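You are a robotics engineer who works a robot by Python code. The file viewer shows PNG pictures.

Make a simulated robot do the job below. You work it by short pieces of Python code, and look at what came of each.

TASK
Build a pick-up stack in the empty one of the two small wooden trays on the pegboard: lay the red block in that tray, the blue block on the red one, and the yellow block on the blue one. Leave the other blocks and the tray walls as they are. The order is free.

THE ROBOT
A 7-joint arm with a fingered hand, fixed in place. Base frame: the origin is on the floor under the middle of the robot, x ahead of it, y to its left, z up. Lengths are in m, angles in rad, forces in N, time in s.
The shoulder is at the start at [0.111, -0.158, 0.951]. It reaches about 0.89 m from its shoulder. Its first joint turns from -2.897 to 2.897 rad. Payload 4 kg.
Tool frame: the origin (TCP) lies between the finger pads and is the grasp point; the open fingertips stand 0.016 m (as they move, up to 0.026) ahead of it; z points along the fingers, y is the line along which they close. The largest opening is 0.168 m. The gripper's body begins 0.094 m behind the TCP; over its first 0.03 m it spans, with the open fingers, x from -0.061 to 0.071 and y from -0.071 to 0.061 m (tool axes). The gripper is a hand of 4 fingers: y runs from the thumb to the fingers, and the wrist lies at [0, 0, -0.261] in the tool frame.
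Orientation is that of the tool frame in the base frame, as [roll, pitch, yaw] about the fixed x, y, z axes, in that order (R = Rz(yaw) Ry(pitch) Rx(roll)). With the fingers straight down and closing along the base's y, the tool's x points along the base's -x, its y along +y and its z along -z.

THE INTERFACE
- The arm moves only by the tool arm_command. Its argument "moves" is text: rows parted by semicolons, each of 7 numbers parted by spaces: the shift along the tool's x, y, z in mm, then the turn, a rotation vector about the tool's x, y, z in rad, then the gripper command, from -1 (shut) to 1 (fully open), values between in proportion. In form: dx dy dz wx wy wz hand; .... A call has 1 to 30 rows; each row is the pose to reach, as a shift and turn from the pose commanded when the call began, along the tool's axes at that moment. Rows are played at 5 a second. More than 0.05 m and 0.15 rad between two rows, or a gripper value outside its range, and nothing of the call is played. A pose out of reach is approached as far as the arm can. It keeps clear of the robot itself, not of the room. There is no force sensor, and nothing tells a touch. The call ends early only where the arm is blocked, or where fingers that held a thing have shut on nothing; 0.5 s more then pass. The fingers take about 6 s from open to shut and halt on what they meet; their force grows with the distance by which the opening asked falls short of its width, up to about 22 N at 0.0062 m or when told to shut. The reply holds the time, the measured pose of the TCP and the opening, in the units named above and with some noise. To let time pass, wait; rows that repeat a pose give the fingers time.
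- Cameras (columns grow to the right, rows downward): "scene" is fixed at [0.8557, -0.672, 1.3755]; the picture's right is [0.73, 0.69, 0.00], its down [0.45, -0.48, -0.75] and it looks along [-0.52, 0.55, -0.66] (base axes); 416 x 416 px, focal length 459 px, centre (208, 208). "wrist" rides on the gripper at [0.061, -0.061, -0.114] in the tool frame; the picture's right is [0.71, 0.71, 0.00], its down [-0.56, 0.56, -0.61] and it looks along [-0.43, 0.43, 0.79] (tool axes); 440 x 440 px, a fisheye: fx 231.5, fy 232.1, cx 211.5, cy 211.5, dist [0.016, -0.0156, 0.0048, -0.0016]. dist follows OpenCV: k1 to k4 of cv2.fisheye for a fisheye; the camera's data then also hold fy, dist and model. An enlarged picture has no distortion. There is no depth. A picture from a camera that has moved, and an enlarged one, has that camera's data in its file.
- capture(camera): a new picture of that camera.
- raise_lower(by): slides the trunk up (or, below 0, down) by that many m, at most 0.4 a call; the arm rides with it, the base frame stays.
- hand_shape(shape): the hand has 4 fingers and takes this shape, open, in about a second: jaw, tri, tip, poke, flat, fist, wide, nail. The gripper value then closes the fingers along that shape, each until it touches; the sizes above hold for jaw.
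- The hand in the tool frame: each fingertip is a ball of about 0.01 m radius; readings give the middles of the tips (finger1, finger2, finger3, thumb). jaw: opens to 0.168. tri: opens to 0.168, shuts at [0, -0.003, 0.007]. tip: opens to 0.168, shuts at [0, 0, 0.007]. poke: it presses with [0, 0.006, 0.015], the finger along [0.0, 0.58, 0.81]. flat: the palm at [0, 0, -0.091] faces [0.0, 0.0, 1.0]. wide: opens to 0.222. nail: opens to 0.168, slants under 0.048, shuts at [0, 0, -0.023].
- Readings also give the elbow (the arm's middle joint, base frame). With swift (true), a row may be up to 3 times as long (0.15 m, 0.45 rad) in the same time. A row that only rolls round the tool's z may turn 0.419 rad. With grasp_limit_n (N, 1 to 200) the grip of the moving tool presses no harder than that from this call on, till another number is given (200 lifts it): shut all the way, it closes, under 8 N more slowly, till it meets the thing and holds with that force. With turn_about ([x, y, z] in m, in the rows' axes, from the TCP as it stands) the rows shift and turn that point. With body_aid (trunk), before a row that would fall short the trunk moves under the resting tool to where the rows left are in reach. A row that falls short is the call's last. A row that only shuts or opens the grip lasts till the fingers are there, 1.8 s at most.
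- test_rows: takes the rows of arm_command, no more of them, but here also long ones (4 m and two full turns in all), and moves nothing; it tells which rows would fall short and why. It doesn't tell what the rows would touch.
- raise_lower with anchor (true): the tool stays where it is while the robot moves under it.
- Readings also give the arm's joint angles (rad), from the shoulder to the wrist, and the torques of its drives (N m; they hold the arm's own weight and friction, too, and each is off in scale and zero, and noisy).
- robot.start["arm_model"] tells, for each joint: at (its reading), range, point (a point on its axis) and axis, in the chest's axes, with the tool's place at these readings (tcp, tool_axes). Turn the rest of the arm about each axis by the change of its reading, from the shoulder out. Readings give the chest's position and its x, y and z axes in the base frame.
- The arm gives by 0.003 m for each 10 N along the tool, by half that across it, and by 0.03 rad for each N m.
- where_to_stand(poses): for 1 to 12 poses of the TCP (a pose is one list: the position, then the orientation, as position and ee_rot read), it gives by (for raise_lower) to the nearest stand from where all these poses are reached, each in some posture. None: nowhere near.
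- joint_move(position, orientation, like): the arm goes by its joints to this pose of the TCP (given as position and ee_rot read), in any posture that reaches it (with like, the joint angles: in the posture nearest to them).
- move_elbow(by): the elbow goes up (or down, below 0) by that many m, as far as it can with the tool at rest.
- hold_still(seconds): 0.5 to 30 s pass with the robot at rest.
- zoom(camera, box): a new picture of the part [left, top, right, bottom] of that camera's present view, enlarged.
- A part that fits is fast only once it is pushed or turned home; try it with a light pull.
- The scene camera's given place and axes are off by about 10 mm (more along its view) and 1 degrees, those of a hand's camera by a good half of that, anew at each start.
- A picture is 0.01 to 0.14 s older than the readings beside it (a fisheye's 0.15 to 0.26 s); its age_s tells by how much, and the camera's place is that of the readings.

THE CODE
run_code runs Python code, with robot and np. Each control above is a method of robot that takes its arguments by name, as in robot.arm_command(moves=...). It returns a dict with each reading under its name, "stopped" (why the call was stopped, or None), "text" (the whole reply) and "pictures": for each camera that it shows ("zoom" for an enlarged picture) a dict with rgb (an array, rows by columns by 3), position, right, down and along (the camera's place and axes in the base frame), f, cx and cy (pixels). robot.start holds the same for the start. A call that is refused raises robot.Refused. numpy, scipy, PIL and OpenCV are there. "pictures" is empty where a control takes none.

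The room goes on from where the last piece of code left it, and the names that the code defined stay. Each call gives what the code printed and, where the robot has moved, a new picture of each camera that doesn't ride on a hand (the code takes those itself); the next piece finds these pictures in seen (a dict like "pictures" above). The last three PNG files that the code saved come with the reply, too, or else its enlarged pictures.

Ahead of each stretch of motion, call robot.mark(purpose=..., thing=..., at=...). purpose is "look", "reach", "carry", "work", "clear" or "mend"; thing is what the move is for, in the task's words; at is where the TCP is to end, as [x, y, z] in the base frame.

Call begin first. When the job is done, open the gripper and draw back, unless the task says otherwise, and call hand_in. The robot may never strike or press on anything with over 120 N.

Request:
begin()

```text
The code runs in /workdir/runs/start0.
clock: 0.0
position: [0.2661, -0.3989, 1.0471]
ee_rot: [3.141, 0.001, -3.142]
finger_gap: 0.1679
shape: jaw
fingertips: [[0.0927, -0.0002, 0.0069], [0.0002, 0.0931, 0.0068], [-0.093, -0.0006, 0.007], [0.0, -0.0924, 0.0074]]
joint angles: [1.257, -0.255, -0.141, 1.791, -0.002, 1.492, -2.571]
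joint torques: [-0.06, -0.66, -7.11, -6.91, -0.02, -0.15, -0.01]
elbow: [0.1086, -0.1569, 1.2916]
trunk travel left (down, up): [-0.515, 0.075]
chest position: [0.001, -0.0003, 1.0301]
chest axes: [[1.0, -0.0002, 0.0], [0.0002, 1.0, 0.0001], [0.0, -0.0001, 1.0]]
at 0 s; pictures: scene
```

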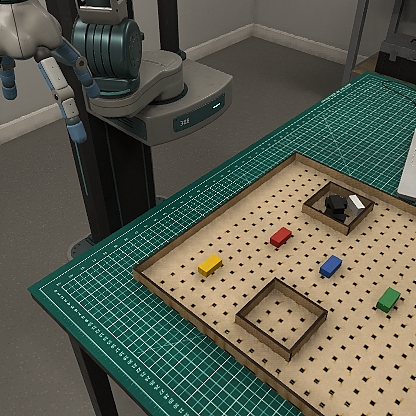

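```python
from PIL import Image
import json
s=robot.start
print({k:v for k,v in s.items() if k not in('pictures',)})
for k,v in s['pictures'].items():
    print(k,{a:b for a,b in v.items() if a!='rgb'})
def save(p,name,scale=1):
    im=Image.fromarray(np.asarray(p['rgb']).astype('uint8'))
    if scale!=1: im=im.resize((int(im.width*scale),int(im.height*scale)),Image.LANCZOS)
    im.save(name)
z1=robot.zoom(camera='scene',box=[180,180,416,416])['pictures']['zoom']
print({a:b for a,b in z1.items() if a!='rgb'}, z1['rgb'].shape)
save(z1,'z1.png',2)
w0=robot.capture(camera='wrist')['pictures']['wrist']
print({a:b for a,b in w0.items() if a!='rgb'})
save(w0,'w0.png',2)
```

```text
{'stopped': None, 'text': 'clock: 0.0\nposition: [0.2661, -0.3989, 1.0471]\nee_rot: [3.141, 0.001, -3.142]\nfinger_gap: 0.1679\nshape: jaw\nfingertips: [[0.0927, -0.0002, 0.0069], [0.0002, 0.0931, 0.0068], [-0.093, -0.0006, 0.007], [0.0, -0.0924, 0.0074]]\njoint angles: [1.257, -0.255, -0.141, 1.791, -0.002, 1.492, -2.571]\njoint torques: [-0.06, -0.66, -7.11, -6.91, -0.02, -0.15, -0.01]\nelbow: [0.1086, -0.1569, 1.2916]\ntrunk travel left (down, up): [-0.515, 0.075]\nchest position: [0.001, -0.0003, 1.0301]\nchest axes: [[1.0, -0.0002, 0.0], [0.0002, 1.0, 0.0001], [0.0, -0.0001, 1.0]]', 'clock': 0.0, 'position': [0.2661, -0.3989, 1.0471], 'ee_rot': [3.141, 0.001, -3.142], 'finger_gap': 0.1679, 'shape': 'jaw', 'fingertips': [[0.0927, -0.0002, 0.0069], [0.0002, 0.0931, 0.0068], [-0.093, -0.0006, 0.007], [0.0, -0.0924, 0.0074]], 'joint angles': [1.257, -0.255, -0.141, 1.791, -0.002, 1.492, -2.571], 'joint torques': [-0.06, -0.66, -7.11, -6.91, -0.02, -0.15, -0.01], 'elbow': [0.1086, -0.1569, 1.2916], 'trunk travel left (down, up)': [-0.515, 0.075], 'chest position': [0.001, -0.0003, 1.0301], 'chest axes':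 [[1.0, -0.0002, 0.0], [0.0002, 1.0, 0.0001], [0.0, -0.0001, 1.0]], 'arm_model': {'at': [1.25734, -0.25569, -0.1419, 1.79123, -0.00105, 1.49226, -2.57122], 'range': [[-2.86234, 2.86234], [-2.35619, 2.35619], [-1.46608, 2.05949], [0.03491, 2.56563], [-1.46608, 1.46608], [-2.00713, 2.00713], [-3.00197, 3.00197]], 'point': [[0.06, 0.0001, -0.1597], [0.1112, -0.1578, -0.0797], [0.1112, -0.1578, 0.0001], [0.1104, -0.1565, 0.2648], [0.2255, -0.3365, 0.2841], [0.2658, -0.3994, 0.2782], [0.2658, -0.3994, 0.2082]], 'axis': [[0.0, -0.0001, -1.0], [0.0, -0.0001, -1.0], [0.8424, 0.5389, -0.0001], [0.8424, 0.5389, -0.0001], [-0.0423, 0.066, -0.9969], [0.8419, 0.5397, 0.0], [0.0001, 0.0, -1.0]], 'slides': [False, False, False, False, False, False, False], 'tcp': [0.2659, -0.3994, 0.0174], 'tool_axes': [[-1.0, 0.0003, -0.0001], [0.0003, 1.0, 0.0], [0.0001, 0.0, -1.0]]}}
scene {'position': array([ 0.8557, -0.672 ,  1.3755]), 'right': array([0.7286, 0.685 , 0.    ]), 'down': array([ 0.4495, -0.4781, -0.7546]), 'along': array([-0.5169,  0.5498, -0.6562]), 'f': 459.1, 'cx': 208.0, 'cy': 208.0, 'age_s': 0.041}
wrist {'position': array([ 0.2049, -0.4604,  1.1622]), 'right': array([-0.7075,  0.7067,  0.0008]), 'down': array([0.5575, 0.5574, 0.6151]), 'along': array([ 0.4343,  0.4356, -0.7884]), 'f': 231.5, 'cx': 211.5, 'cy': 211.5, 'fy': 232.1, 'dist': array([ 0.016 , -0.0156,  0.0048, -0.0016]), 'model': 'fisheye', 'age_s': 0.215}
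{'position': array([ 0.8557, -0.672 ,  1.3755]), 'right': array([0.7286, 0.685 , 0.    ]), 'down': array([ 0.4495, -0.4781, -0.7546]), 'along': array([-0.5169,  0.5498, -0.6562]), 'f': 809.2, 'cx': 49.4, 'cy': 49.4, 'age_s': 0.041} (416, 416, 3)
{'position': array([ 0.2049, -0.4604,  1.1622]), 'right': array([-0.7075,  0.7067,  0.0008]), 'down': array([0.5575, 0.5574, 0.6151]), 'along': array([ 0.4343,  0.4356, -0.7884]), 'f': 231.5, 'cx': 211.5, 'cy': 211.5, 'fy': 232.1, 'dist': array([ 0.016 , -0.0156,  0.0048, -0.0016]), 'model': 'fisheye', 'age_s': 0.215}
at 0 s; pictures: z1.png, w0.png
```

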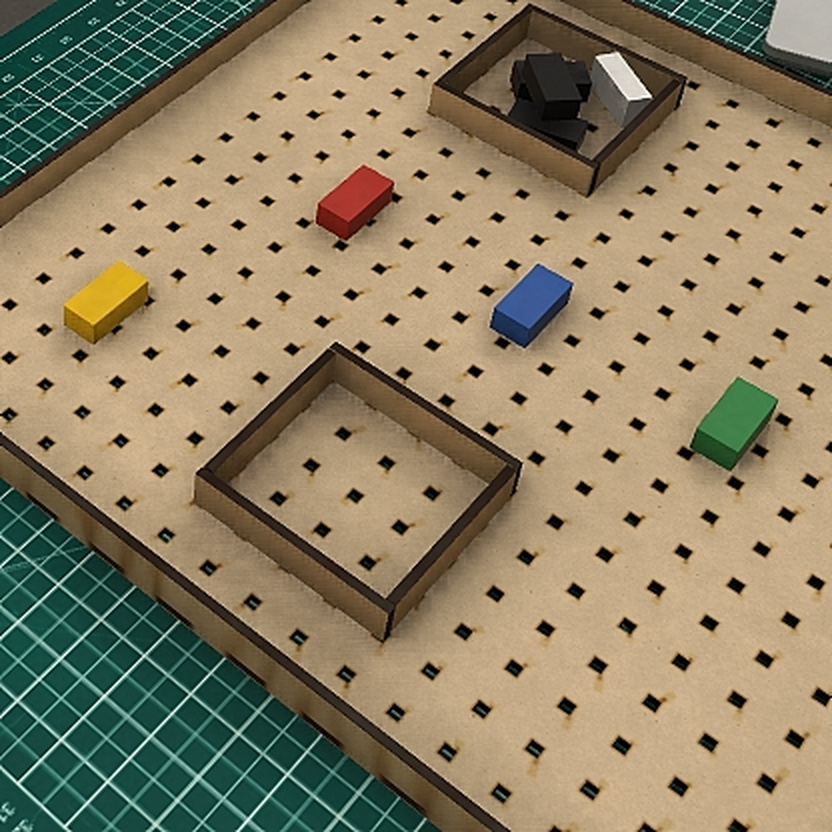

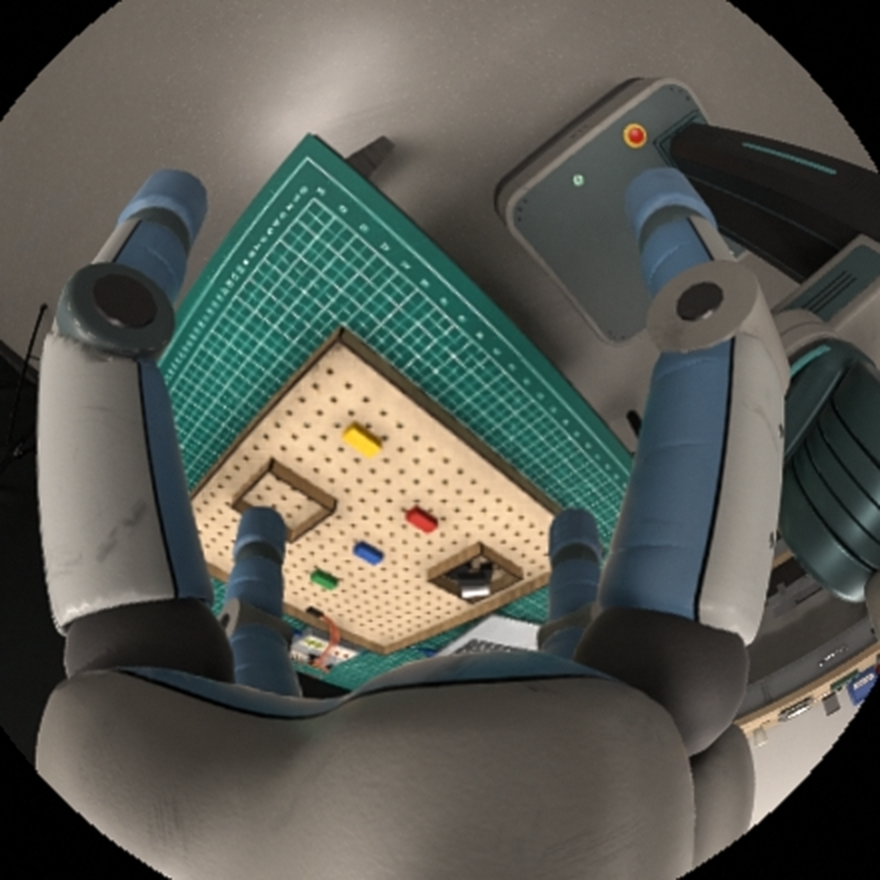

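```python
import cv2
def zoom(cam,box,name=None,scale=2):
    p=robot.zoom(camera=cam,box=list(box))['pictures']['zoom']
    if name: save(p,name,scale)
    return p
def info(p): print({a:b for a,b in p.items() if a!='rgb'}, p['rgb'].shape)
wz1=zoom('wrist',[100,160,280,340],'wz1.png'); info(wz1)
sz_tray=zoom('scene',[228,268,332,372],'sz_tray.png'); info(sz_tray)
sz_blocks=zoom('scene',[190,175,350,335],'sz_blocks.png'); info(sz_blocks)
```

```text
{'position': array([ 0.2049, -0.4604,  1.1622]), 'right': array([-0.7075,  0.7067,  0.0008]), 'down': array([0.5575, 0.5574, 0.6151]), 'along': array([ 0.4343,  0.4356, -0.7884]), 'f': 474.0, 'cx': 278.6, 'cy': 117.6, 'age_s': 0.215} (440, 440, 3)
{'position': array([ 0.8557, -0.672 ,  1.3755]), 'right': array([0.7286, 0.685 , 0.    ]), 'down': array([ 0.4495, -0.4781, -0.7546]), 'along': array([-0.5169,  0.5498, -0.6562]), 'f': 1836.4, 'cx': -80.0, 'cy': -240.0, 'age_s': 0.041} (416, 416, 3)
{'position': array([ 0.8557, -0.672 ,  1.3755]), 'right': array([0.7286, 0.685 , 0.    ]), 'down': array([ 0.4495, -0.4781, -0.7546]), 'along': array([-0.5169,  0.5498, -0.6562]), 'f': 1193.6, 'cx': 46.8, 'cy': 85.8, 'age_s': 0.041} (416, 416, 3)
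at 0 s; pictures: wz1.png, sz_tray.png, sz_blocks.png
```

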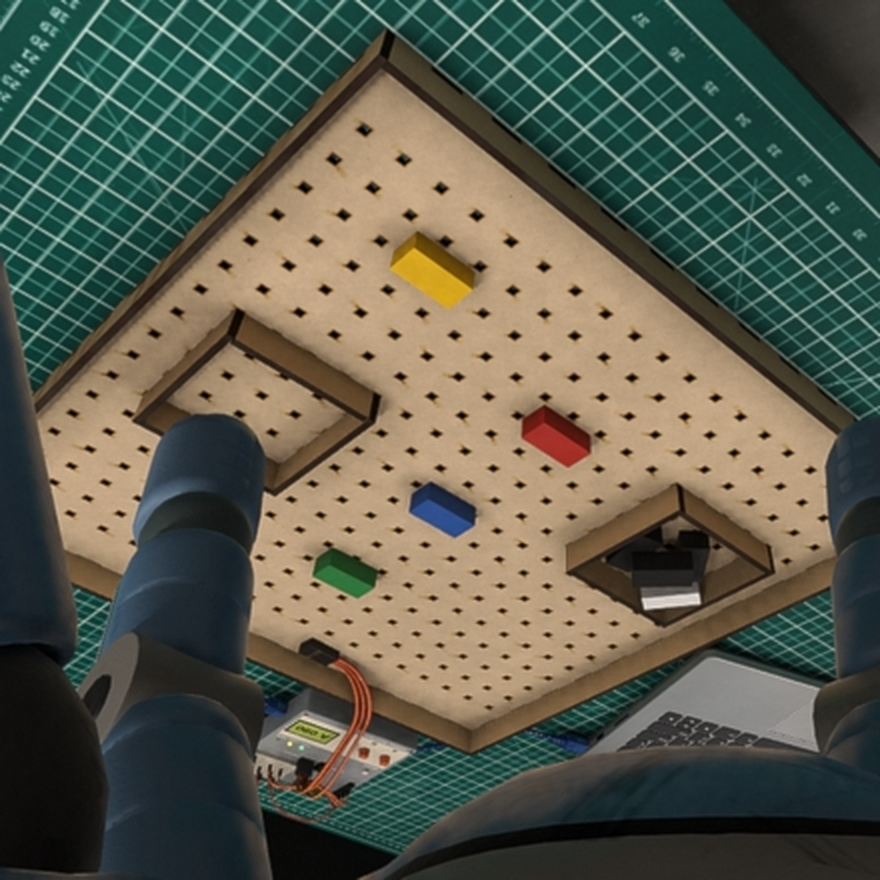

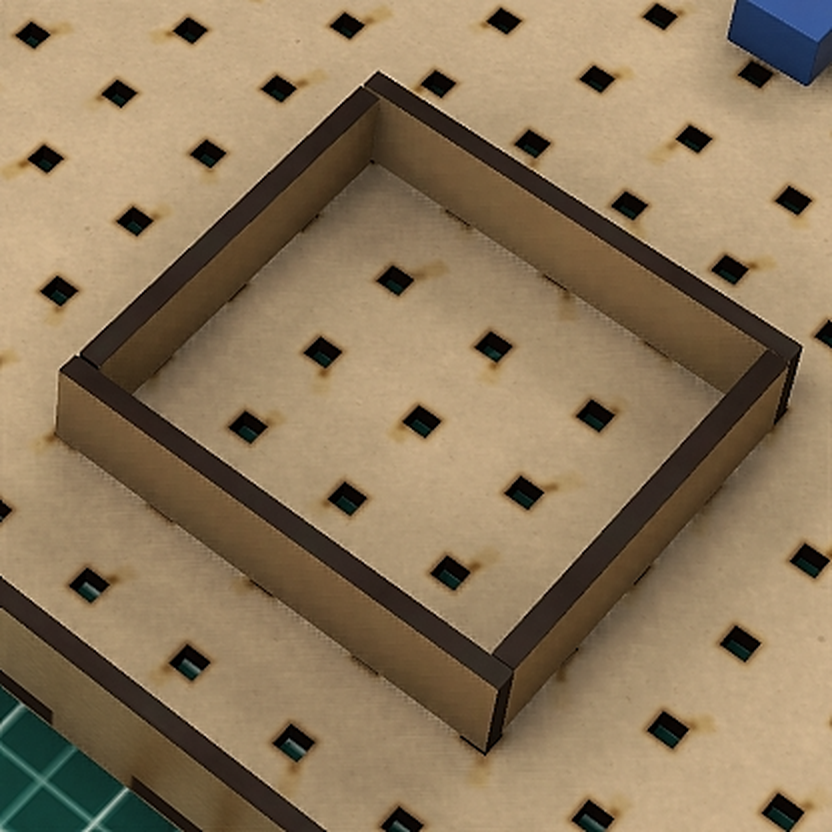

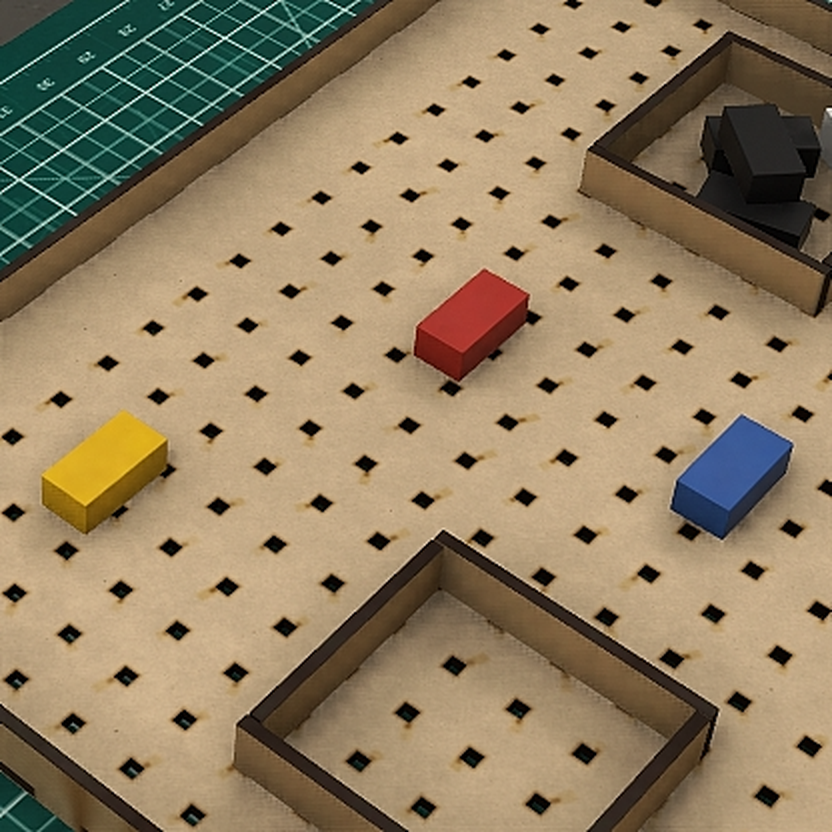

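```python
def ray(p,u,v):
    d=np.array(p['right'])*(u-p['cx'])/p['f']+np.array(p['down'])*(v-p['cy'])/p.get('fy',p['f'])+np.array(p['along'])
    return np.array(p['position']),d/np.linalg.norm(d)
def tri(*rs):
    A=np.zeros((3,3));b=np.zeros(3)
    for o,d in rs:
        M=np.eye(3)-np.outer(d,d);A+=M;b+=M@o
    x=np.linalg.solve(A,b)
    return x,[np.linalg.norm(np.cross(x-o,d)) for o,d in rs]
def onz(p,u,v,z):
    o,d=ray(p,u,v);return o+d*(z-o[2])/d[2]
def proj(p,X):
    X=np.atleast_2d(X)-np.array(p['position'])
    z=X@np.array(p['along'])
    return np.c_[p['cx']+p['f']*(X@np.array(p['right']))/z,p['cy']+p['f']*(X@np.array(p['down']))/z]
np.set_printoptions(precision=4,suppress=True)
print('tray -x+y top',tri(ray(sz_tray,377/2,73/2),ray(wz1,377/2,421/2)))
print('tray -x-y top',tri(ray(sz_tray,62/2,370/2),ray(wz1,232/2,335/2)))
print('tray -x-y bot',tri(ray(sz_tray,57/2,435/2),ray(wz1,238/2,310/2)))
print('yellow top',tri(ray(sz_blocks,105/2,457/2),ray(wz1,431/2,277/2)))
print('red top',tri(ray(sz_blocks,472/2,310/2),ray(wz1,556/2,443/2)))
print('blue top',tri(ray(sz_blocks,734/2,462/2),ray(wz1,442/2,517/2)))
```

```text
tray -x+y top (array([ 0.5913, -0.2263,  0.7816]), [np.float64(0.0001648787535167162), np.float64(0.00016487875351668338)])
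tray -x-y top (array([ 0.5919, -0.3281,  0.7813]), [np.float64(0.00019544995473675482), np.float64(0.0001954499547368804)])
tray -x-y bot (array([ 0.5926, -0.3296,  0.7618]), [np.float64(9.902827944129054e-05), np.float64(9.902827944126042e-05)])
yellow top (array([ 0.4862, -0.2738,  0.7753]), [np.float64(0.0004939757824947731), np.float64(0.0004939757824947483)])
red top (array([ 0.5342, -0.1316,  0.776 ]), [np.float64(0.00019217294747399363), np.float64(0.0001921729474739064)])
blue top (array([ 0.6421, -0.1316,  0.7764]), [np.float64(0.00038964815923906446), np.float64(0.00038964815923905974)])
at 0 s; pictures: none, as the robot has not moved
```

```python
from scipy import ndimage as ndi
def holes(p,z=0.761):
    rgb=np.asarray(p['rgb']).astype(float)
    g=rgb[...,0]
    bg=ndi.median_filter(g,size=31)
    m=(g<0.5*bg)&(bg>110)
    lab,n=ndi.label(m)
    out=[]
    for i,sl in enumerate(ndi.find_objects(lab)):
        mm=lab==i+1
        if sl[0].start<3 or sl[1].start<3 or sl[0].stop>g.shape[0]-3 or sl[1].stop>g.shape[1]-3: continue
        ys,xs=np.nonzero(mm)
        if len(ys)<3: continue
        P=np.array([onz(p,x+.5,y+.5,z) for x,y in zip(xs,ys)]) if len(ys)<1500 else None
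        if P is None: continue
        ext=P.max(0)-P.min(0)
        if ext[:2].max()>0.0085 or ext[:2].min()<0.002: continue
        md=ndi.binary_dilation(mm,iterations=1)
        ring=ndi.binary_dilation(mm,iterations=4)&~ndi.binary_dilation(mm,iterations=2)
        c=rgb[ring]
        if np.percentile(c[:,0],5)<0.65*np.median(bg[mm]) or np.percentile(c[:,2]/c[:,0].clip(1),3)<0.3: continue
        w=np.clip(0.7*bg-g,0,None)*md
        yy,xx=np.nonzero(w)
        u=(w[yy,xx]*xx).sum()/w.sum()+.5;v=(w[yy,xx]*yy).sum()/w.sum()+.5
        out.append((u,v))
    return np.array(out)
for nm,p in [('z1',z1),('blocks',sz_blocks),('tray',sz_tray),('wz1',wz1)]:
    h=holes(p); p['holes']=h
    P=np.array([onz(p,u,v,0.761) for u,v in h]); p['P']=P
    print(nm,len(h))
print(sz_tray['P'][:,:2])
im=np.full((900,900,3),255,np.uint8)
for p,c in [(z1,(255,0,0)),(sz_blocks,(0,150,0)),(wz1,(0,0,255))]:
    for X in p['P']:
        cv2.circle(im,(int((X[0]-0.38)*1600),int((0.15-X[1])*1600)),3,c,1)
Image.fromarray(im).save('grid.png')
szs={}
for nm,c in dict(red=(281,237),blue=(331,266),yellow=(210,266)).items():
    szs[nm]=zoom('scene',[c[0]-26,c[1]-26,c[0]+26,c[1]+26])
Image.fromarray(np.hstack([szs[k]['rgb'] for k in szs]).astype('uint8')).save('sblk.png')
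```

```text
z1 190
blocks 108
tray 31
wz1 207
[[ 0.5936 -0.1796]
 [ 0.5692 -0.2043]
 [ 0.5449 -0.229 ]
 [ 0.5206 -0.2537]
 [ 0.618  -0.1793]
 [ 0.5937 -0.204 ]
 [ 0.5694 -0.2288]
 [ 0.5451 -0.2535]
 [ 0.6426 -0.179 ]
 [ 0.6182 -0.2037]
 [ 0.5695 -0.2532]
 [ 0.5452 -0.2779]
 [ 0.667  -0.1787]
 [ 0.6426 -0.2034]
 [ 0.5696 -0.2777]
 [ 0.6672 -0.2031]
 [ 0.6185 -0.2527]
 [ 0.5697 -0.3022]
 [ 0.6429 -0.2525]
 [ 0.6186 -0.2772]
 [ 0.6674 -0.2522]
 [ 0.6431 -0.2769]
 [ 0.6187 -0.3017]
 [ 0.6676 -0.2767]
 [ 0.6432 -0.3014]
 [ 0.6677 -0.3012]
 [ 0.6189 -0.3507]
 [ 0.7167 -0.2762]
 [ 0.6434 -0.3504]
 [ 0.7168 -0.3007]
 [ 0.6679 -0.3501]]
at 0 s; pictures: grid.png, sblk.png
```

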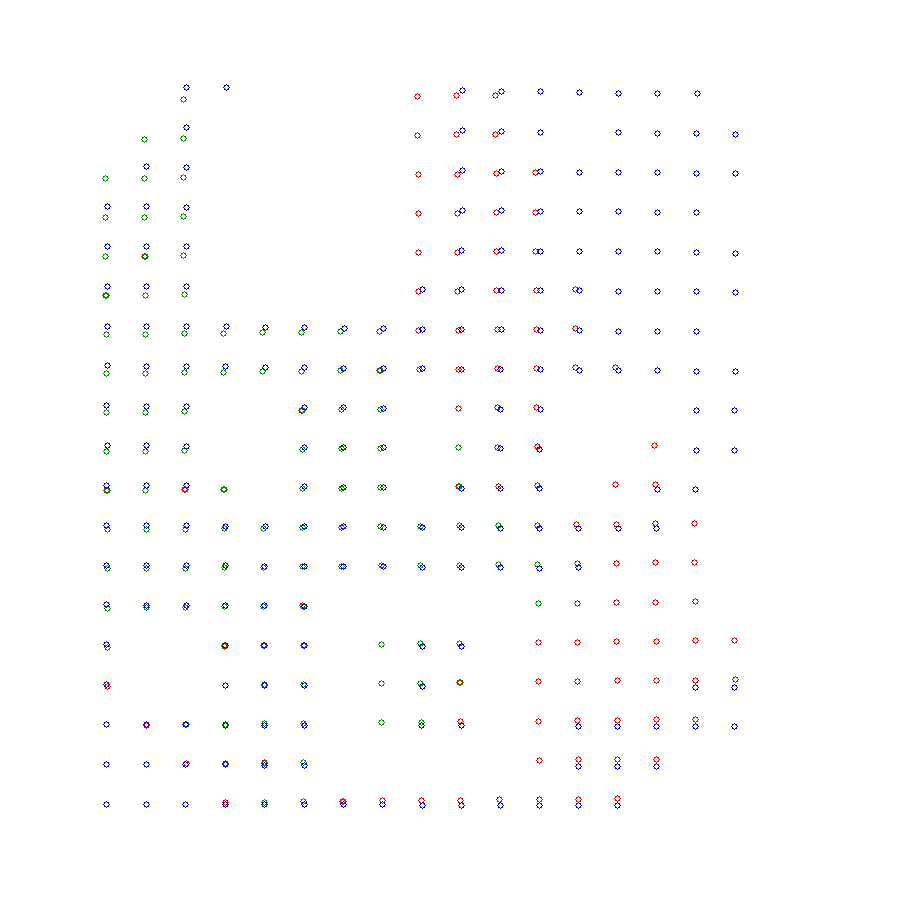

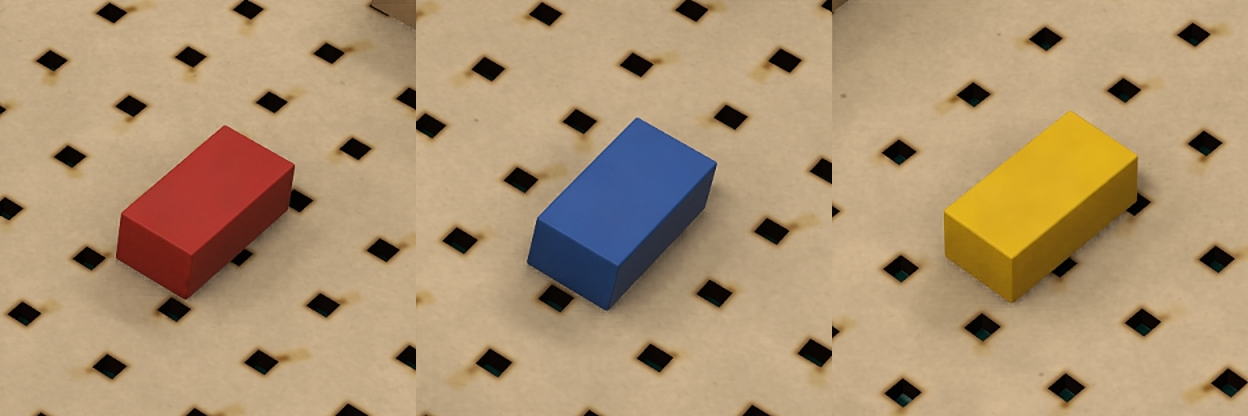

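```python
from scipy.spatial.transform import Rotation as Rot
from scipy.optimize import least_squares
def Rof(e): return Rot.from_euler('xyz',e).as_matrix()
def camR(p): 
    M=np.c_[p['right'],p['down'],p['along']]
    U,_,Vt=np.linalg.svd(M);return U@Vt
views=[]
def corr(p,cam,x):
    d=x[5:11] if cam=='scene' else x[11:17]
    R=camR(p)
    q=dict(p); q['position']=np.array(p['position'])+R@d[:3]
    R2=R@Rot.from_rotvec(d[3:]).as_matrix()
    q['right'],q['down'],q['along']=R2.T
    return q
def gridpt(ij,x):
    c,s_=np.cos(x[3]),np.sin(x[3]);ij=np.atleast_2d(ij)*x[4]
    return np.c_[x[0]+c*ij[:,0]-s_*ij[:,1],x[1]+s_*ij[:,0]+c*ij[:,1],np.full(len(ij),x[2])]
def togrid(P,x):
    c,s_=np.cos(x[3]),np.sin(x[3]);D=np.atleast_2d(P)[:,:2]-x[:2]
    return np.c_[c*D[:,0]+s_*D[:,1],-s_*D[:,0]+c*D[:,1]]/x[4]
X=np.zeros(17);X[:5]=[0.6435,-0.278,0.761,0,0.0246]
def addview(p,cam):
    q=corr(p,cam,X)
    h=holes(q,X[2])
    if len(h)==0: return
    P=np.array([onz(q,u,v,X[2]) for u,v in h])
    g=togrid(P,X); ij=np.round(g)
    ok=np.abs(g-ij).max(1)<0.33
    views.append(dict(p=p,cam=cam,h=h[ok],ij=ij[ok]))
    print(cam,ok.sum(),len(ok),'mean off mm',(g-ij)[ok].mean(0)*25)
def res(x,pitch=None,detail=False):
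    r=[]
    for v in views:
        q=corr(v['p'],v['cam'],x)
        e=proj(q,gridpt(v['ij'],x))-v['h']
        if detail: print(v['cam'],len(e),e.mean(0),e.std(0))
        r.append(e.ravel()/1.0)
    r+= [x[5:8]/0.010,x[8:11]/0.015,x[11:14]/0.005,x[14:17]/0.008]
    if pitch: r.append([(x[4]-pitch)/1e-6])
    return np.concatenate(r)
for p in (z1,sz_blocks,sz_tray,*szs.values()): addview(p,'scene')
addview(wz1,'wrist')
for pitch in (0.025,None):
    sol=least_squares(res,X,kwargs=dict(pitch=pitch),x_scale=0.01)
    print(sol.cost,sol.x, sol.x[4]); print('sd',np.sqrt(np.diag(np.linalg.inv(sol.jac.T@sol.jac))))
X=sol.x
_=res(X,detail=True)
```

```text
scene 190 190 mean off mm [-0.9396  0.1997]
scene 108 108 mean off mm [-0.4874 -0.751 ]
scene 31 31 mean off mm [-0.4245  0.7162]
scene 14 14 mean off mm [-0.5831 -1.2916]
scene 6 6 mean off mm [-1.327  -0.3121]
scene 6 6 mean off mm [ 0.4489 -1.1039]
wrist 207 207 mean off mm [0.2051 0.3974]
4.2528764386506035 [ 0.6483 -0.2744  0.7595  0.0028  0.025   0.0028  0.0034 -0.0147  0.0066
  0.0018  0.004   0.0033 -0.0016  0.001  -0.0058 -0.004  -0.0068] 0.024999995724727817
sd [0.0047 0.0049 0.0045 0.0065 0.     0.0055 0.0047 0.0047 0.0006 0.0049
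 0.0043 0.0045 0.0045 0.0045 0.001  0.0041 0.0051]
2.9256361761288385 [ 0.6405 -0.2801  0.7706  0.0028  0.0244 -0.0038 -0.0013 -0.0026  0.0066
  0.0018  0.004   0.0002  0.0003  0.0011 -0.0058 -0.0041 -0.0068] 0.024379171159668367
sd [0.0067 0.006  0.0082 0.0065 0.0004 0.0068 0.0055 0.0088 0.0006 0.0049
 0.0043 0.0049 0.0047 0.0045 0.001  0.0041 0.0051]
scene 190 [0.0321 0.0447] [0.034  0.0348]
scene 108 [-0.0178  0.0004] [0.0385 0.0361]
scene 31 [-0.0225 -0.0116] [0.0781 0.0833]
scene 14 [ 0.0639 -0.0277] [0.1368 0.1086]
scene 6 [-0.1654 -0.1648] [0.1945 0.1955]
scene 6 [-0.042  -0.0608] [0.0938 0.0638]
wrist 207 [-0.0006  0.0006] [0.0408 0.0346]
at 0 s; pictures: none, as the robot has not moved
```

```python
X=least_squares(res,X,kwargs=dict(pitch=0.025),x_scale=0.01).x
cor={'red':[(225,125),(295,164),(191,255),(122,213),(116,257),(187,299),(289,209)],
'blue':[(637-416,118),(717-416,163),(618-416,265),(538-416,217),(527-416,262),(607-416,311),(705-416,208)],
'yellow':[(1071-832,111),(1138-832,155),(1013-832,259),(945-832,212),(945-832,256),(1013-832,303),(1137-832,200)]}
sg=np.array([(-1,1,1),(1,1,1),(1,-1,1),(-1,-1,1),(-1,-1,0),(1,-1,0),(1,1,0)],float)
def boxpts(b,z0,sg=sg):
    L=sg*[b[3]/2,b[4]/2,b[5]]
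    return L@Rot.from_euler('z',b[2]).as_matrix().T+[b[0],b[1],z0]
def fitblocks():
    B={}
    for k in cor:
        q=corr(szs[k],'scene',X); c=np.array(cor[k],float)+.3
        c0=onz(q,*c[:4].mean(0),X[2]+0.015)
        so=least_squares(lambda b:(proj(q,boxpts(b,X[2]))-c).ravel(),[c0[0],c0[1],0,.02,.04,.015])
        B[k]=so.x;print(k,so.x,np.abs(so.fun).max().round(2))
    return B
B=fitblocks()
def fittray():
    q=corr(sz_tray,'scene',X)
    c=np.array([(378,71),(802,347),(499,686),(60,370),(56,435),(487,755),(788,411)])/2
    so=least_squares(lambda b:(proj(q,boxpts(b,X[2]))-c).ravel(),[X[0],X[1],0,.1,.1,.02]);print('tray',so.x,np.abs(so.fun).max());return so.x
T=fittray()
print(robot.where_to_stand(poses=[[*B[k][:2],0.77,3.1416,0,3.1416] for k in B]+[[T[0],T[1],0.77,3.1416,0,3.1416]])['text'])
for yaw in (1.5708,-1.5708):
    print(robot.where_to_stand(poses=[[*B[k][:2],0.77,3.1416,0,yaw] for k in B]+[[T[0],T[1],0.77,3.1416,0,yaw]])['text'])
```

```text
red [ 0.5377 -0.1242  0.0022  0.0206  0.0416  0.0147] 1.22
blue [ 0.6479 -0.1241 -0.0019  0.0206  0.0413  0.0149] 0.59
yellow [ 0.4883 -0.2695  0.0083  0.0204  0.0417  0.0147] 0.81
tray [ 0.6485 -0.2746  0.0037  0.105   0.1046  0.0219] 1.8453626520035868
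by: 0.0
by: 0.0
by: 0.0
at 0 s; pictures: scene
```

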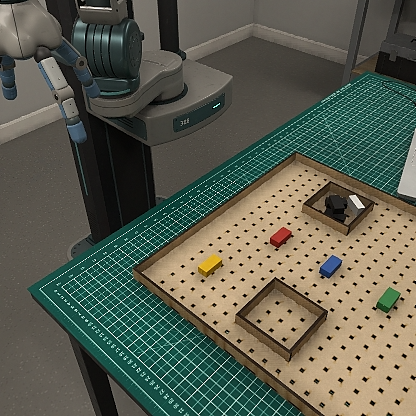

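```python
def avgread(n=10):
    P=[];Rs=[];F=[];CP=[];CR=[];G=[]
    for i in range(n):
        r=robot.capture(camera='wrist')
        w=r['pictures']['wrist']
        CP.append(w['position']);CR.append(camR(w))
        if 'position' in r:
            P.append(r['position']);Rs.append(Rof(r['ee_rot']));F.append(r['fingertips']);G.append(r['finger_gap'])
    o=dict(cp=np.mean(CP,0),cR=Rot.from_matrix(CR).mean().as_matrix(),cps=np.std(CP,0),last=r)
    if P: o.update(p=np.mean(P,0),ps=np.std(P,0),R=Rot.from_matrix(Rs).mean().as_matrix(),tips=np.mean(F,0),gap=np.mean(G))
    return o
a0=avgread()
print({k:v for k,v in a0.items() if k!='last'}); print(a0['last']['text'])
def Rdown(yaw): return Rof([np.pi,0,yaw])
def gv(w): return float(np.clip(w/0.084-1,-1,1))
cmd=dict(p=np.array(a0.get('p',s['position'])),R=Rdown(np.pi),g=1.0)
def rows_of(path):
    out=[]
    for p,R,g in path:
        d=cmd['R'].T@(np.array(p)-cmd['p'])*1000
        w=Rot.from_matrix(cmd['R'].T@R).as_rotvec()
        out.append(' '.join(f'{v:.2f}' for v in d)+' '+' '.join(f'{v:.5f}' for v in w)+f' {g:.4f}')
    return '; '.join(out)
def ease(t): return t*t*(3-2*t)
def slerp(R0,R1,t): return R0@Rot.from_rotvec(Rot.from_matrix(R0.T@R1).as_rotvec()*t).as_matrix()
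def bez(pts,t):
    pts=np.array(pts,float)
    while len(pts)>1: pts=pts[:-1]*(1-t)+pts[1:]*t
    return pts[0]
def curve(ctrl,R1,g,n):
    return [(bez([cmd['p']]+list(ctrl),ease(i/n)),slerp(cmd['R'],R1,ease(i/n)),g) for i in range(1,n+1)]
def play(path,**kw):
    r=robot.arm_command(moves=rows_of(path),**kw)
    cmd.update(p=np.array(path[-1][0],float),R=path[-1][1],g=path[-1][2])
    print('stopped',r['stopped'],'t',r['clock'],'pos',r['position'],'cmd',cmd['p'],'rot',r['ee_rot'],'gap',r['finger_gap'],'\n tips',r['fingertips'],'\n q',r['joint angles'],'tau',r['joint torques'])
    return r
hov=np.array([B['red'][0],B['red'][1],0.845])
path=curve([hov+[-0.02,-0.02,0.14],hov],Rdown(np.pi/2),gv(0.062),20)
print(robot.test_rows(moves=rows_of(path))['text'])
for yw in (np.pi/4,3*np.pi/4):
    tp=[(hov,Rdown(np.pi/2),0),(hov-[0,0,0.07],Rdown(np.pi/2),0),([T[0],T[1],0.84],Rdown(yw),0),([T[0],T[1],0.775],Rdown(yw),0),([*B['blue'][:2],0.775],Rdown(np.pi/2),0),([*B['yellow'][:2],0.775],Rdown(np.pi/2),0)]
    print(robot.test_rows(moves=rows_of(tp))['text'])
```

```text
{'cp': array([ 0.2049, -0.4604,  1.1622]), 'cR': array([[-0.7075,  0.5575,  0.4343],
       [ 0.7067,  0.5575,  0.4356],
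       [ 0.0008,  0.6151, -0.7884]]), 'cps': array([0., 0., 0.])}
taken
every row is in reach
fingertips at the last pose, as now bent (base frame): [[0.538, -0.032, 0.839], [0.631, -0.125, 0.839], [0.537, -0.218, 0.839], [0.445, -0.125, 0.839]]
every row is in reach
fingertips at the last pose, as now bent (base frame): [[0.488, -0.177, 0.769], [0.581, -0.27, 0.769], [0.488, -0.363, 0.769], [0.395, -0.27, 0.769]]
every row is in reach
fingertips at the last pose, as now bent (base frame): [[0.488, -0.177, 0.769], [0.581, -0.27, 0.769], [0.488, -0.363, 0.769], [0.395, -0.27, 0.769]]
at 0 s; pictures: scene
```

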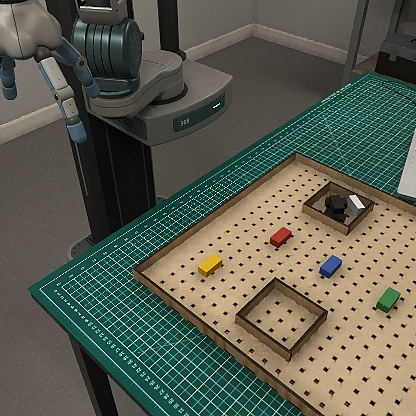

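```python
robot.mark(purpose='reach',thing='red block',at=[float(B['red'][0]),float(B['red'][1]),0.777])
r1=play(path)
w1=robot.capture(camera='wrist')['pictures']['wrist'];save(w1,'w1.png',2);info(w1)
wz2=zoom('wrist',[80,60,340,320],'wz2.png');info(wz2)
sz2=zoom('scene',[200,100,380,280],'sz2.png')
```

```text
stopped None t 4.3 pos [0.5373, -0.1254, 0.847] cmd [ 0.5377 -0.1242  0.845 ] rot [-3.138, 0.0, 1.568] gap 0.0626 
 tips [[0.0401, -0.0003, 0.0067], [-0.0002, 0.04, 0.0065], [-0.0394, -0.0005, 0.007], [-0.0002, -0.0413, 0.0061]] 
 q [0.279, -0.037, 0.234, 2.096, 0.0, 0.815, -0.241] tau [-0.15, -0.65, -10.76, -5.68, -0.09, 0.04, -0.05]
{'position': array([ 0.4771, -0.0635,  0.959 ]), 'right': array([ 0.7083,  0.7059, -0.0014]), 'down': array([ 0.5585, -0.5592,  0.6127]), 'along': array([ 0.4317, -0.4348, -0.7904]), 'f': 231.5, 'cx': 211.5, 'cy': 211.5, 'fy': 232.1, 'dist': array([ 0.016 , -0.0156,  0.0048, -0.0016]), 'model': 'fisheye', 'age_s': 0.226} (440, 440, 3)
{'position': array([ 0.4771, -0.0635,  0.959 ]), 'right': array([ 0.7083,  0.7059, -0.0014]), 'down': array([ 0.5585, -0.5592,  0.6127]), 'along': array([ 0.4317, -0.4348, -0.7904]), 'f': 292.1, 'cx': 223.1, 'cy': 264.6, 'age_s': 0.226} (440, 440, 3)
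at 4 s; pictures: scene, w1.png, wz2.png, sz2.png
```

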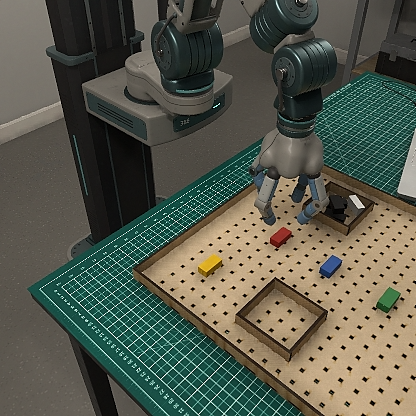

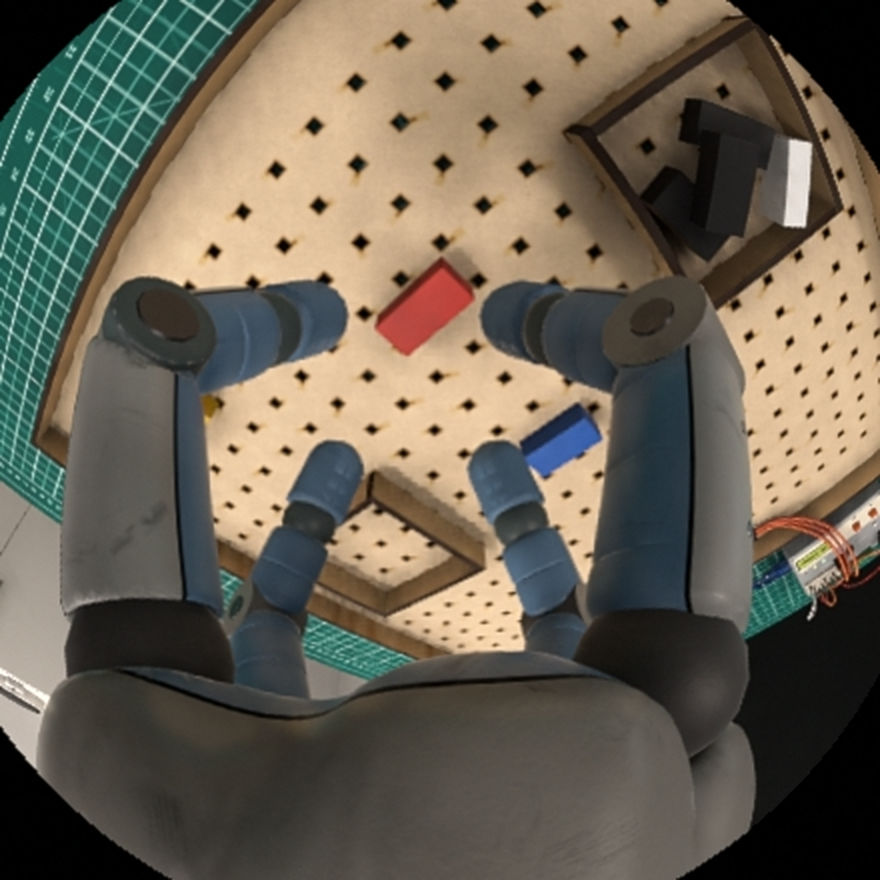

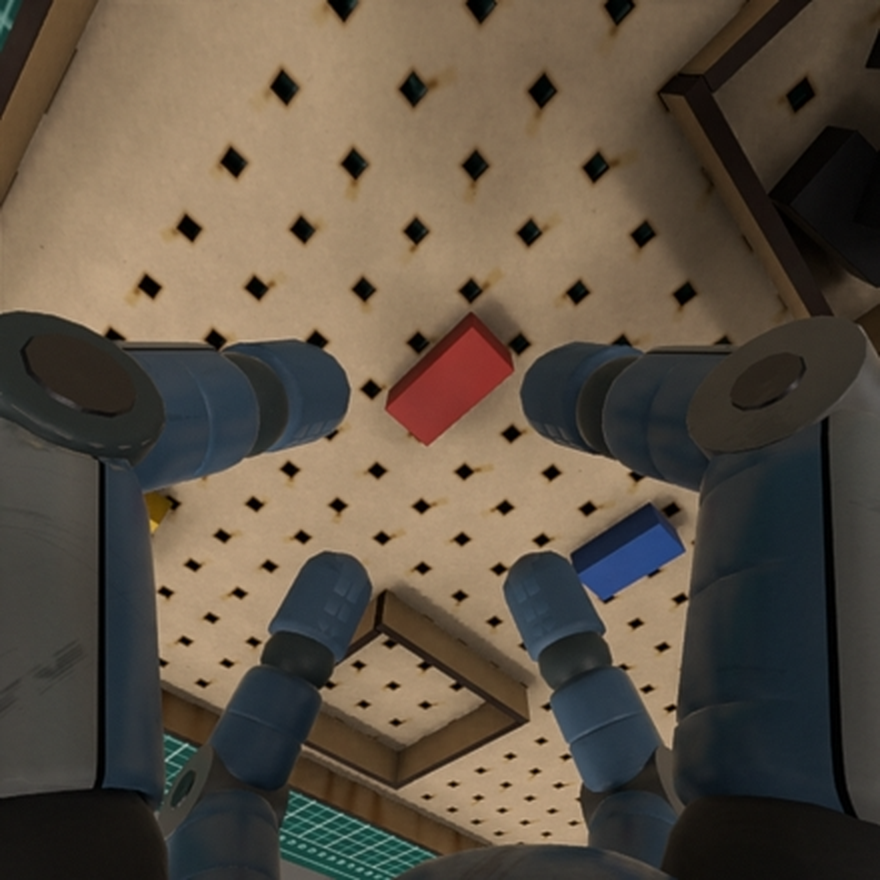

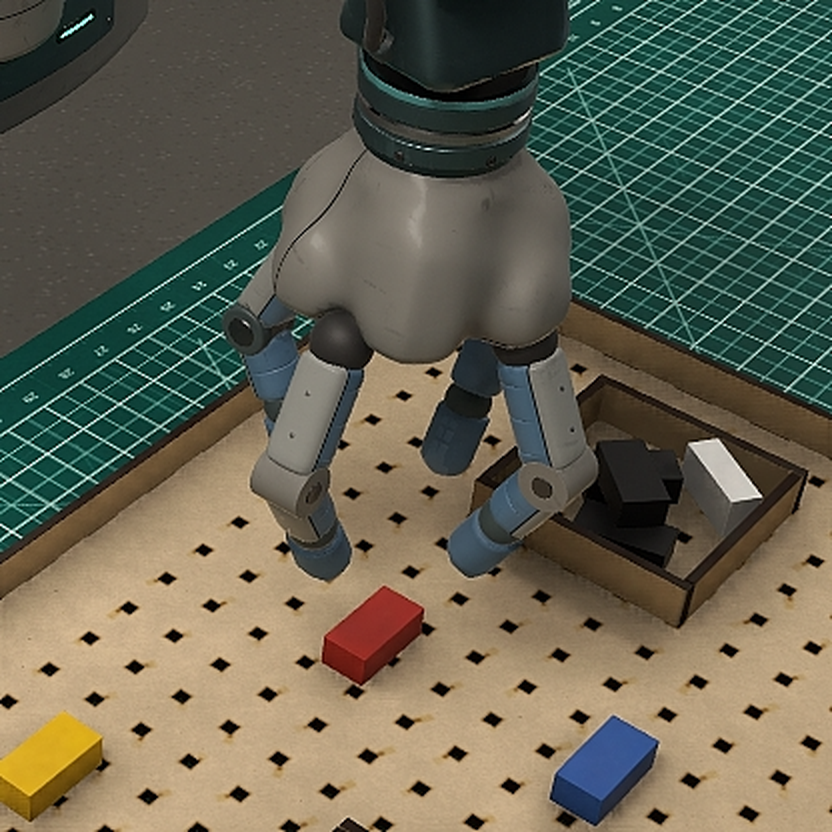

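```python
def holes(p,z=0.761):
    rgb=np.asarray(p['rgb']).astype(float)
    g=rgb[...,0]
    bg=cv2.medianBlur(g.astype('uint8'),61).astype(float)
    m=(g<0.45*bg)&(bg>70)
    lab,n=ndi.label(m)
    out=[]
    Rm=np.c_[p['right'],p['down'],p['along']];o=np.array(p['position'])
    for i,sl in enumerate(ndi.find_objects(lab)):
        if sl[0].start<3 or sl[1].start<3 or sl[0].stop>g.shape[0]-3 or sl[1].stop>g.shape[1]-3: continue
        mm=lab==i+1
        ys,xs=np.nonzero(mm)
        if len(ys)<3 or len(ys)>2500: continue
        D=np.c_[(xs+.5-p['cx'])/p['f'],(ys+.5-p['cy'])/p['f'],np.ones(len(xs))]@Rm.T
        P=o+D*((z-o[2])/D[:,2])[:,None]
        ext=P.max(0)-P.min(0)
        if ext[:2].max()>0.0085 or ext[:2].min()<0.0025: continue
        md=ndi.binary_dilation(mm,iterations=1)
        k=max(2,int(np.sqrt(len(ys))/4))
        ring=ndi.binary_dilation(mm,iterations=k+2)&~ndi.binary_dilation(mm,iterations=k)
        c=rgb[ring]
        if np.percentile(c[:,0],3)<0.6*np.median(bg[mm]) or np.percentile(c[:,2]/c[:,0].clip(1),3)<0.3 or np.percentile(c[:,1]/c[:,0].clip(1),2)<0.55: continue
        w=np.clip(0.65*np.median(c[:,0])-g,0,0.4*np.median(c[:,0]))*md
        yy,xx=np.nonzero(w)
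        u=(w[yy,xx]*xx).sum()/w.sum()+.5;v=(w[yy,xx]*yy).sum()/w.sum()+.5
        out.append((u,v))
    return np.array(out)
# per-stop reading noise
for v in views: v['stop']=0 if v['cam']=='wrist' else None
def corr(p,cam,x,stop=None):
    d=(x[5:11] if cam=='scene' else x[11:17]).copy()
    if stop is not None and len(x)>=23+6*stop: d+=x[17+6*stop:23+6*stop]
    R=camR(p)
    q=dict(p); q['position']=np.array(p['position'])+R@d[:3]
    R2=R@Rot.from_rotvec(d[3:]).as_matrix()
    q['right'],q['down'],q['along']=R2.T
    return q
extra=[]
def res(x,pitch=None,detail=False):
    r=[]
    for v in views:
        q=corr(v['p'],v['cam'],x,v['stop'])
        e=proj(q,gridpt(v['ij'],x))-v['h']
        if detail and v['cam']=='wrist': print(v['cam'],v['stop'],len(e),e.mean(0),e.std(0))
        r.append(e.ravel()/0.5)
    r+= [x[5:8]/0.010,x[8:11]/0.015,x[11:14]/0.005,x[14:17]/0.008]
    r.append((x[17:].reshape(-1,6)/([0.0006]*3+[0.002]*3)).ravel())
    for f in extra: r.append(f(x))
    if pitch: r.append([(x[4]-pitch)/1e-6])
    return np.concatenate(r)
def addw(p,stop):
    global X
    addview(p,'wrist');views[-1]['stop']=stop
    if len(X)<23+6*stop: X=np.r_[X,np.zeros(23+6*stop-len(X))]
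def solve():
    global X
    sol=least_squares(res,X,x_scale=0.01,loss='soft_l1',f_scale=3);X=sol.x
    sd=np.sqrt(np.diag(np.linalg.inv(sol.jac.T@sol.jac)))
    print('cost',sol.cost,'board',X[:4],'pitch',X[4],'sd',sd[:5],'\nscene',X[5:11],'\nwrist',X[11:17],'sd',sd[11:17],'\n',X[17:].reshape(-1,6));res(X,detail=True)
wz2=zoom('wrist',[80,60,340,320]);info(wz2)
wz3=zoom('wrist',[110,10,310,210])
addw(wz2,1);addw(wz3,1);solve()
B=fitblocks();T=fittray()
```

```text
{'position': array([ 0.4771, -0.0635,  0.959 ]), 'right': array([ 0.7083,  0.7059, -0.0014]), 'down': array([ 0.5585, -0.5592,  0.6127]), 'along': array([ 0.4317, -0.4348, -0.7904]), 'f': 292.1, 'cx': 223.1, 'cy': 264.6, 'age_s': 0.226} (440, 440, 3)
wrist 57 59 mean off mm [-1.6922  4.6424]
wrist 34 34 mean off mm [0.6006 3.942 ]
cost 23.137440238028624 board [ 0.6527 -0.2732  0.7553 -0.0011] pitch 0.02525833170150985 sd [0.0012 0.0011 0.0048 0.0065 0.0001] 
scene [ 0.0038  0.0059 -0.0209  0.0066  0.0048  0.0065] 
wrist [ 0.0046 -0.0015  0.001  -0.008  -0.0021 -0.0078] sd [0.0021 0.0032 0.0038 0.0016 0.0042 0.0052] 
 [[ 0.0001 -0.0002  0.0002  0.002  -0.0043  0.004 ]
 [-0.      0.0001 -0.0002 -0.0026  0.004  -0.0049]]
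wrist 0 207 [-0.0022 -0.0012] [0.0435 0.0339]
wrist 1 57 [-0.0181 -0.0209] [0.0617 0.0705]
wrist 1 34 [0.0333 0.0396] [0.0535 0.0762]
red [ 0.5416 -0.121  -0.0017  0.0208  0.0421  0.0149] 1.22
blue [ 0.6529 -0.1214 -0.0058  0.0208  0.0417  0.0151] 0.59
yellow [ 0.491  -0.2676  0.0044  0.0207  0.0421  0.0148] 0.81
tray [ 0.653  -0.2734 -0.0002  0.1061  0.1057  0.0222] 1.8444579016198759
at 4 s; pictures: 033_zoom.png, 034_zoom.png
```

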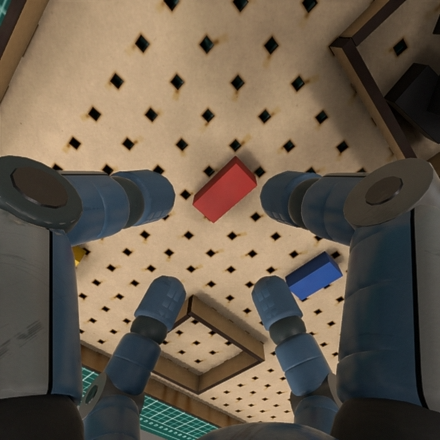

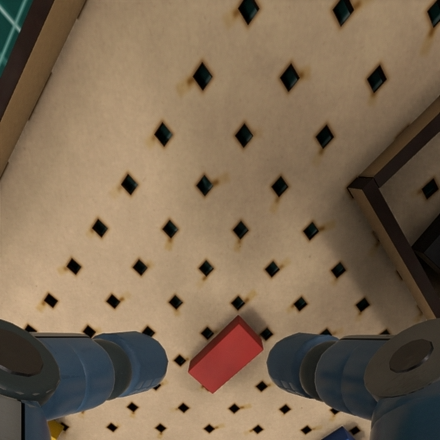

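```python
def still(t=0.5):
    r=robot.hold_still(seconds=t)
    print('t',r['clock'],'pos',r['position'],'cmd',cmd['p'],'rot',r['ee_rot'],'gap',r['finger_gap'],'\n tips',r['fingertips'],'tau',r['joint torques'])
    return r
r1=still()
wz2b=zoom('wrist',[80,60,340,320]);info(wz2b)
wz3b=zoom('wrist',[110,10,310,210])
print('diff',np.abs(wz2b['rgb'].astype(float)-wz2['rgb']).mean())
old=views[-2:];del views[-2:]
X[17:]=0
addw(wz2b,1);addw(wz3b,1);solve()
d0={tuple(i):h for i,h in zip(old[0]['ij'],old[0]['h'])}
print('shift px',np.mean([h-d0[tuple(i)] for i,h in zip(views[-2]['ij'],views[-2]['h']) if tuple(i) in d0],0))
B=fitblocks();T=fittray()
wt=zoom('wrist',[130,120,290,280],'wt.png')
st=zoom('scene',[250,170,320,240],'st.png')
```

```text
t 4.9 pos [0.5372, -0.1254, 0.8473] cmd [ 0.5377 -0.1242  0.845 ] rot [-3.138, 0.0, 1.57] gap 0.0626 
 tips [[0.0401, -0.0003, 0.0067], [-0.0002, 0.04, 0.0065], [-0.0394, -0.0005, 0.007], [-0.0002, -0.0413, 0.0061]] tau [0.13, -0.66, -10.51, -5.46, -0.05, -0.07, -0.02]
{'position': array([ 0.4768, -0.0636,  0.9593]), 'right': array([ 0.7071,  0.7071, -0.0009]), 'down': array([ 0.559 , -0.5583,  0.613 ]), 'along': array([ 0.4329, -0.4339, -0.7902]), 'f': 292.1, 'cx': 223.1, 'cy': 264.6, 'age_s': 0.236} (440, 440, 3)
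diff 6.768808539944904
wrist 58 58 mean off mm [ 0.6362 -2.3255]
wrist 36 36 mean off mm [-0.5152 -2.0336]
cost 11.933773053760579 board [ 0.65   -0.2739  0.7582  0.0026] pitch 0.02508050316486798 sd [0.0011 0.0011 0.0048 0.0064 0.0001] 
scene [ 0.0039  0.0044 -0.0169  0.0066  0.002   0.0041] 
wrist [ 0.0031 -0.0013  0.001  -0.0059 -0.0038 -0.0063] sd [0.0021 0.0032 0.0037 0.0015 0.0041 0.0051] 
 [[ 0.0001 -0.0001  0.0002  0.0001 -0.0005 -0.0004]
 [-0.      0.0001 -0.0001 -0.0005  0.0002 -0.    ]]
wrist 0 207 [-0.0005 -0.0002] [0.0411 0.0335]
wrist 1 58 [-0.0349 -0.0297] [0.0536 0.0515]
wrist 1 36 [0.042 0.042] [0.0536 0.0707]
shift px [-0.5883  2.679 ]
red [ 0.5391 -0.1232  0.002   0.0206  0.0418  0.0148] 1.22
blue [ 0.6496 -0.1232 -0.0021  0.0206  0.0414  0.015 ] 0.59
yellow [ 0.4895 -0.269   0.0081  0.0205  0.0418  0.0147] 0.81
tray [ 0.6503 -0.2742  0.0035  0.1053  0.1049  0.022 ] 1.8444090936804969
at 5 s; pictures: scene, wt.png, st.png
```

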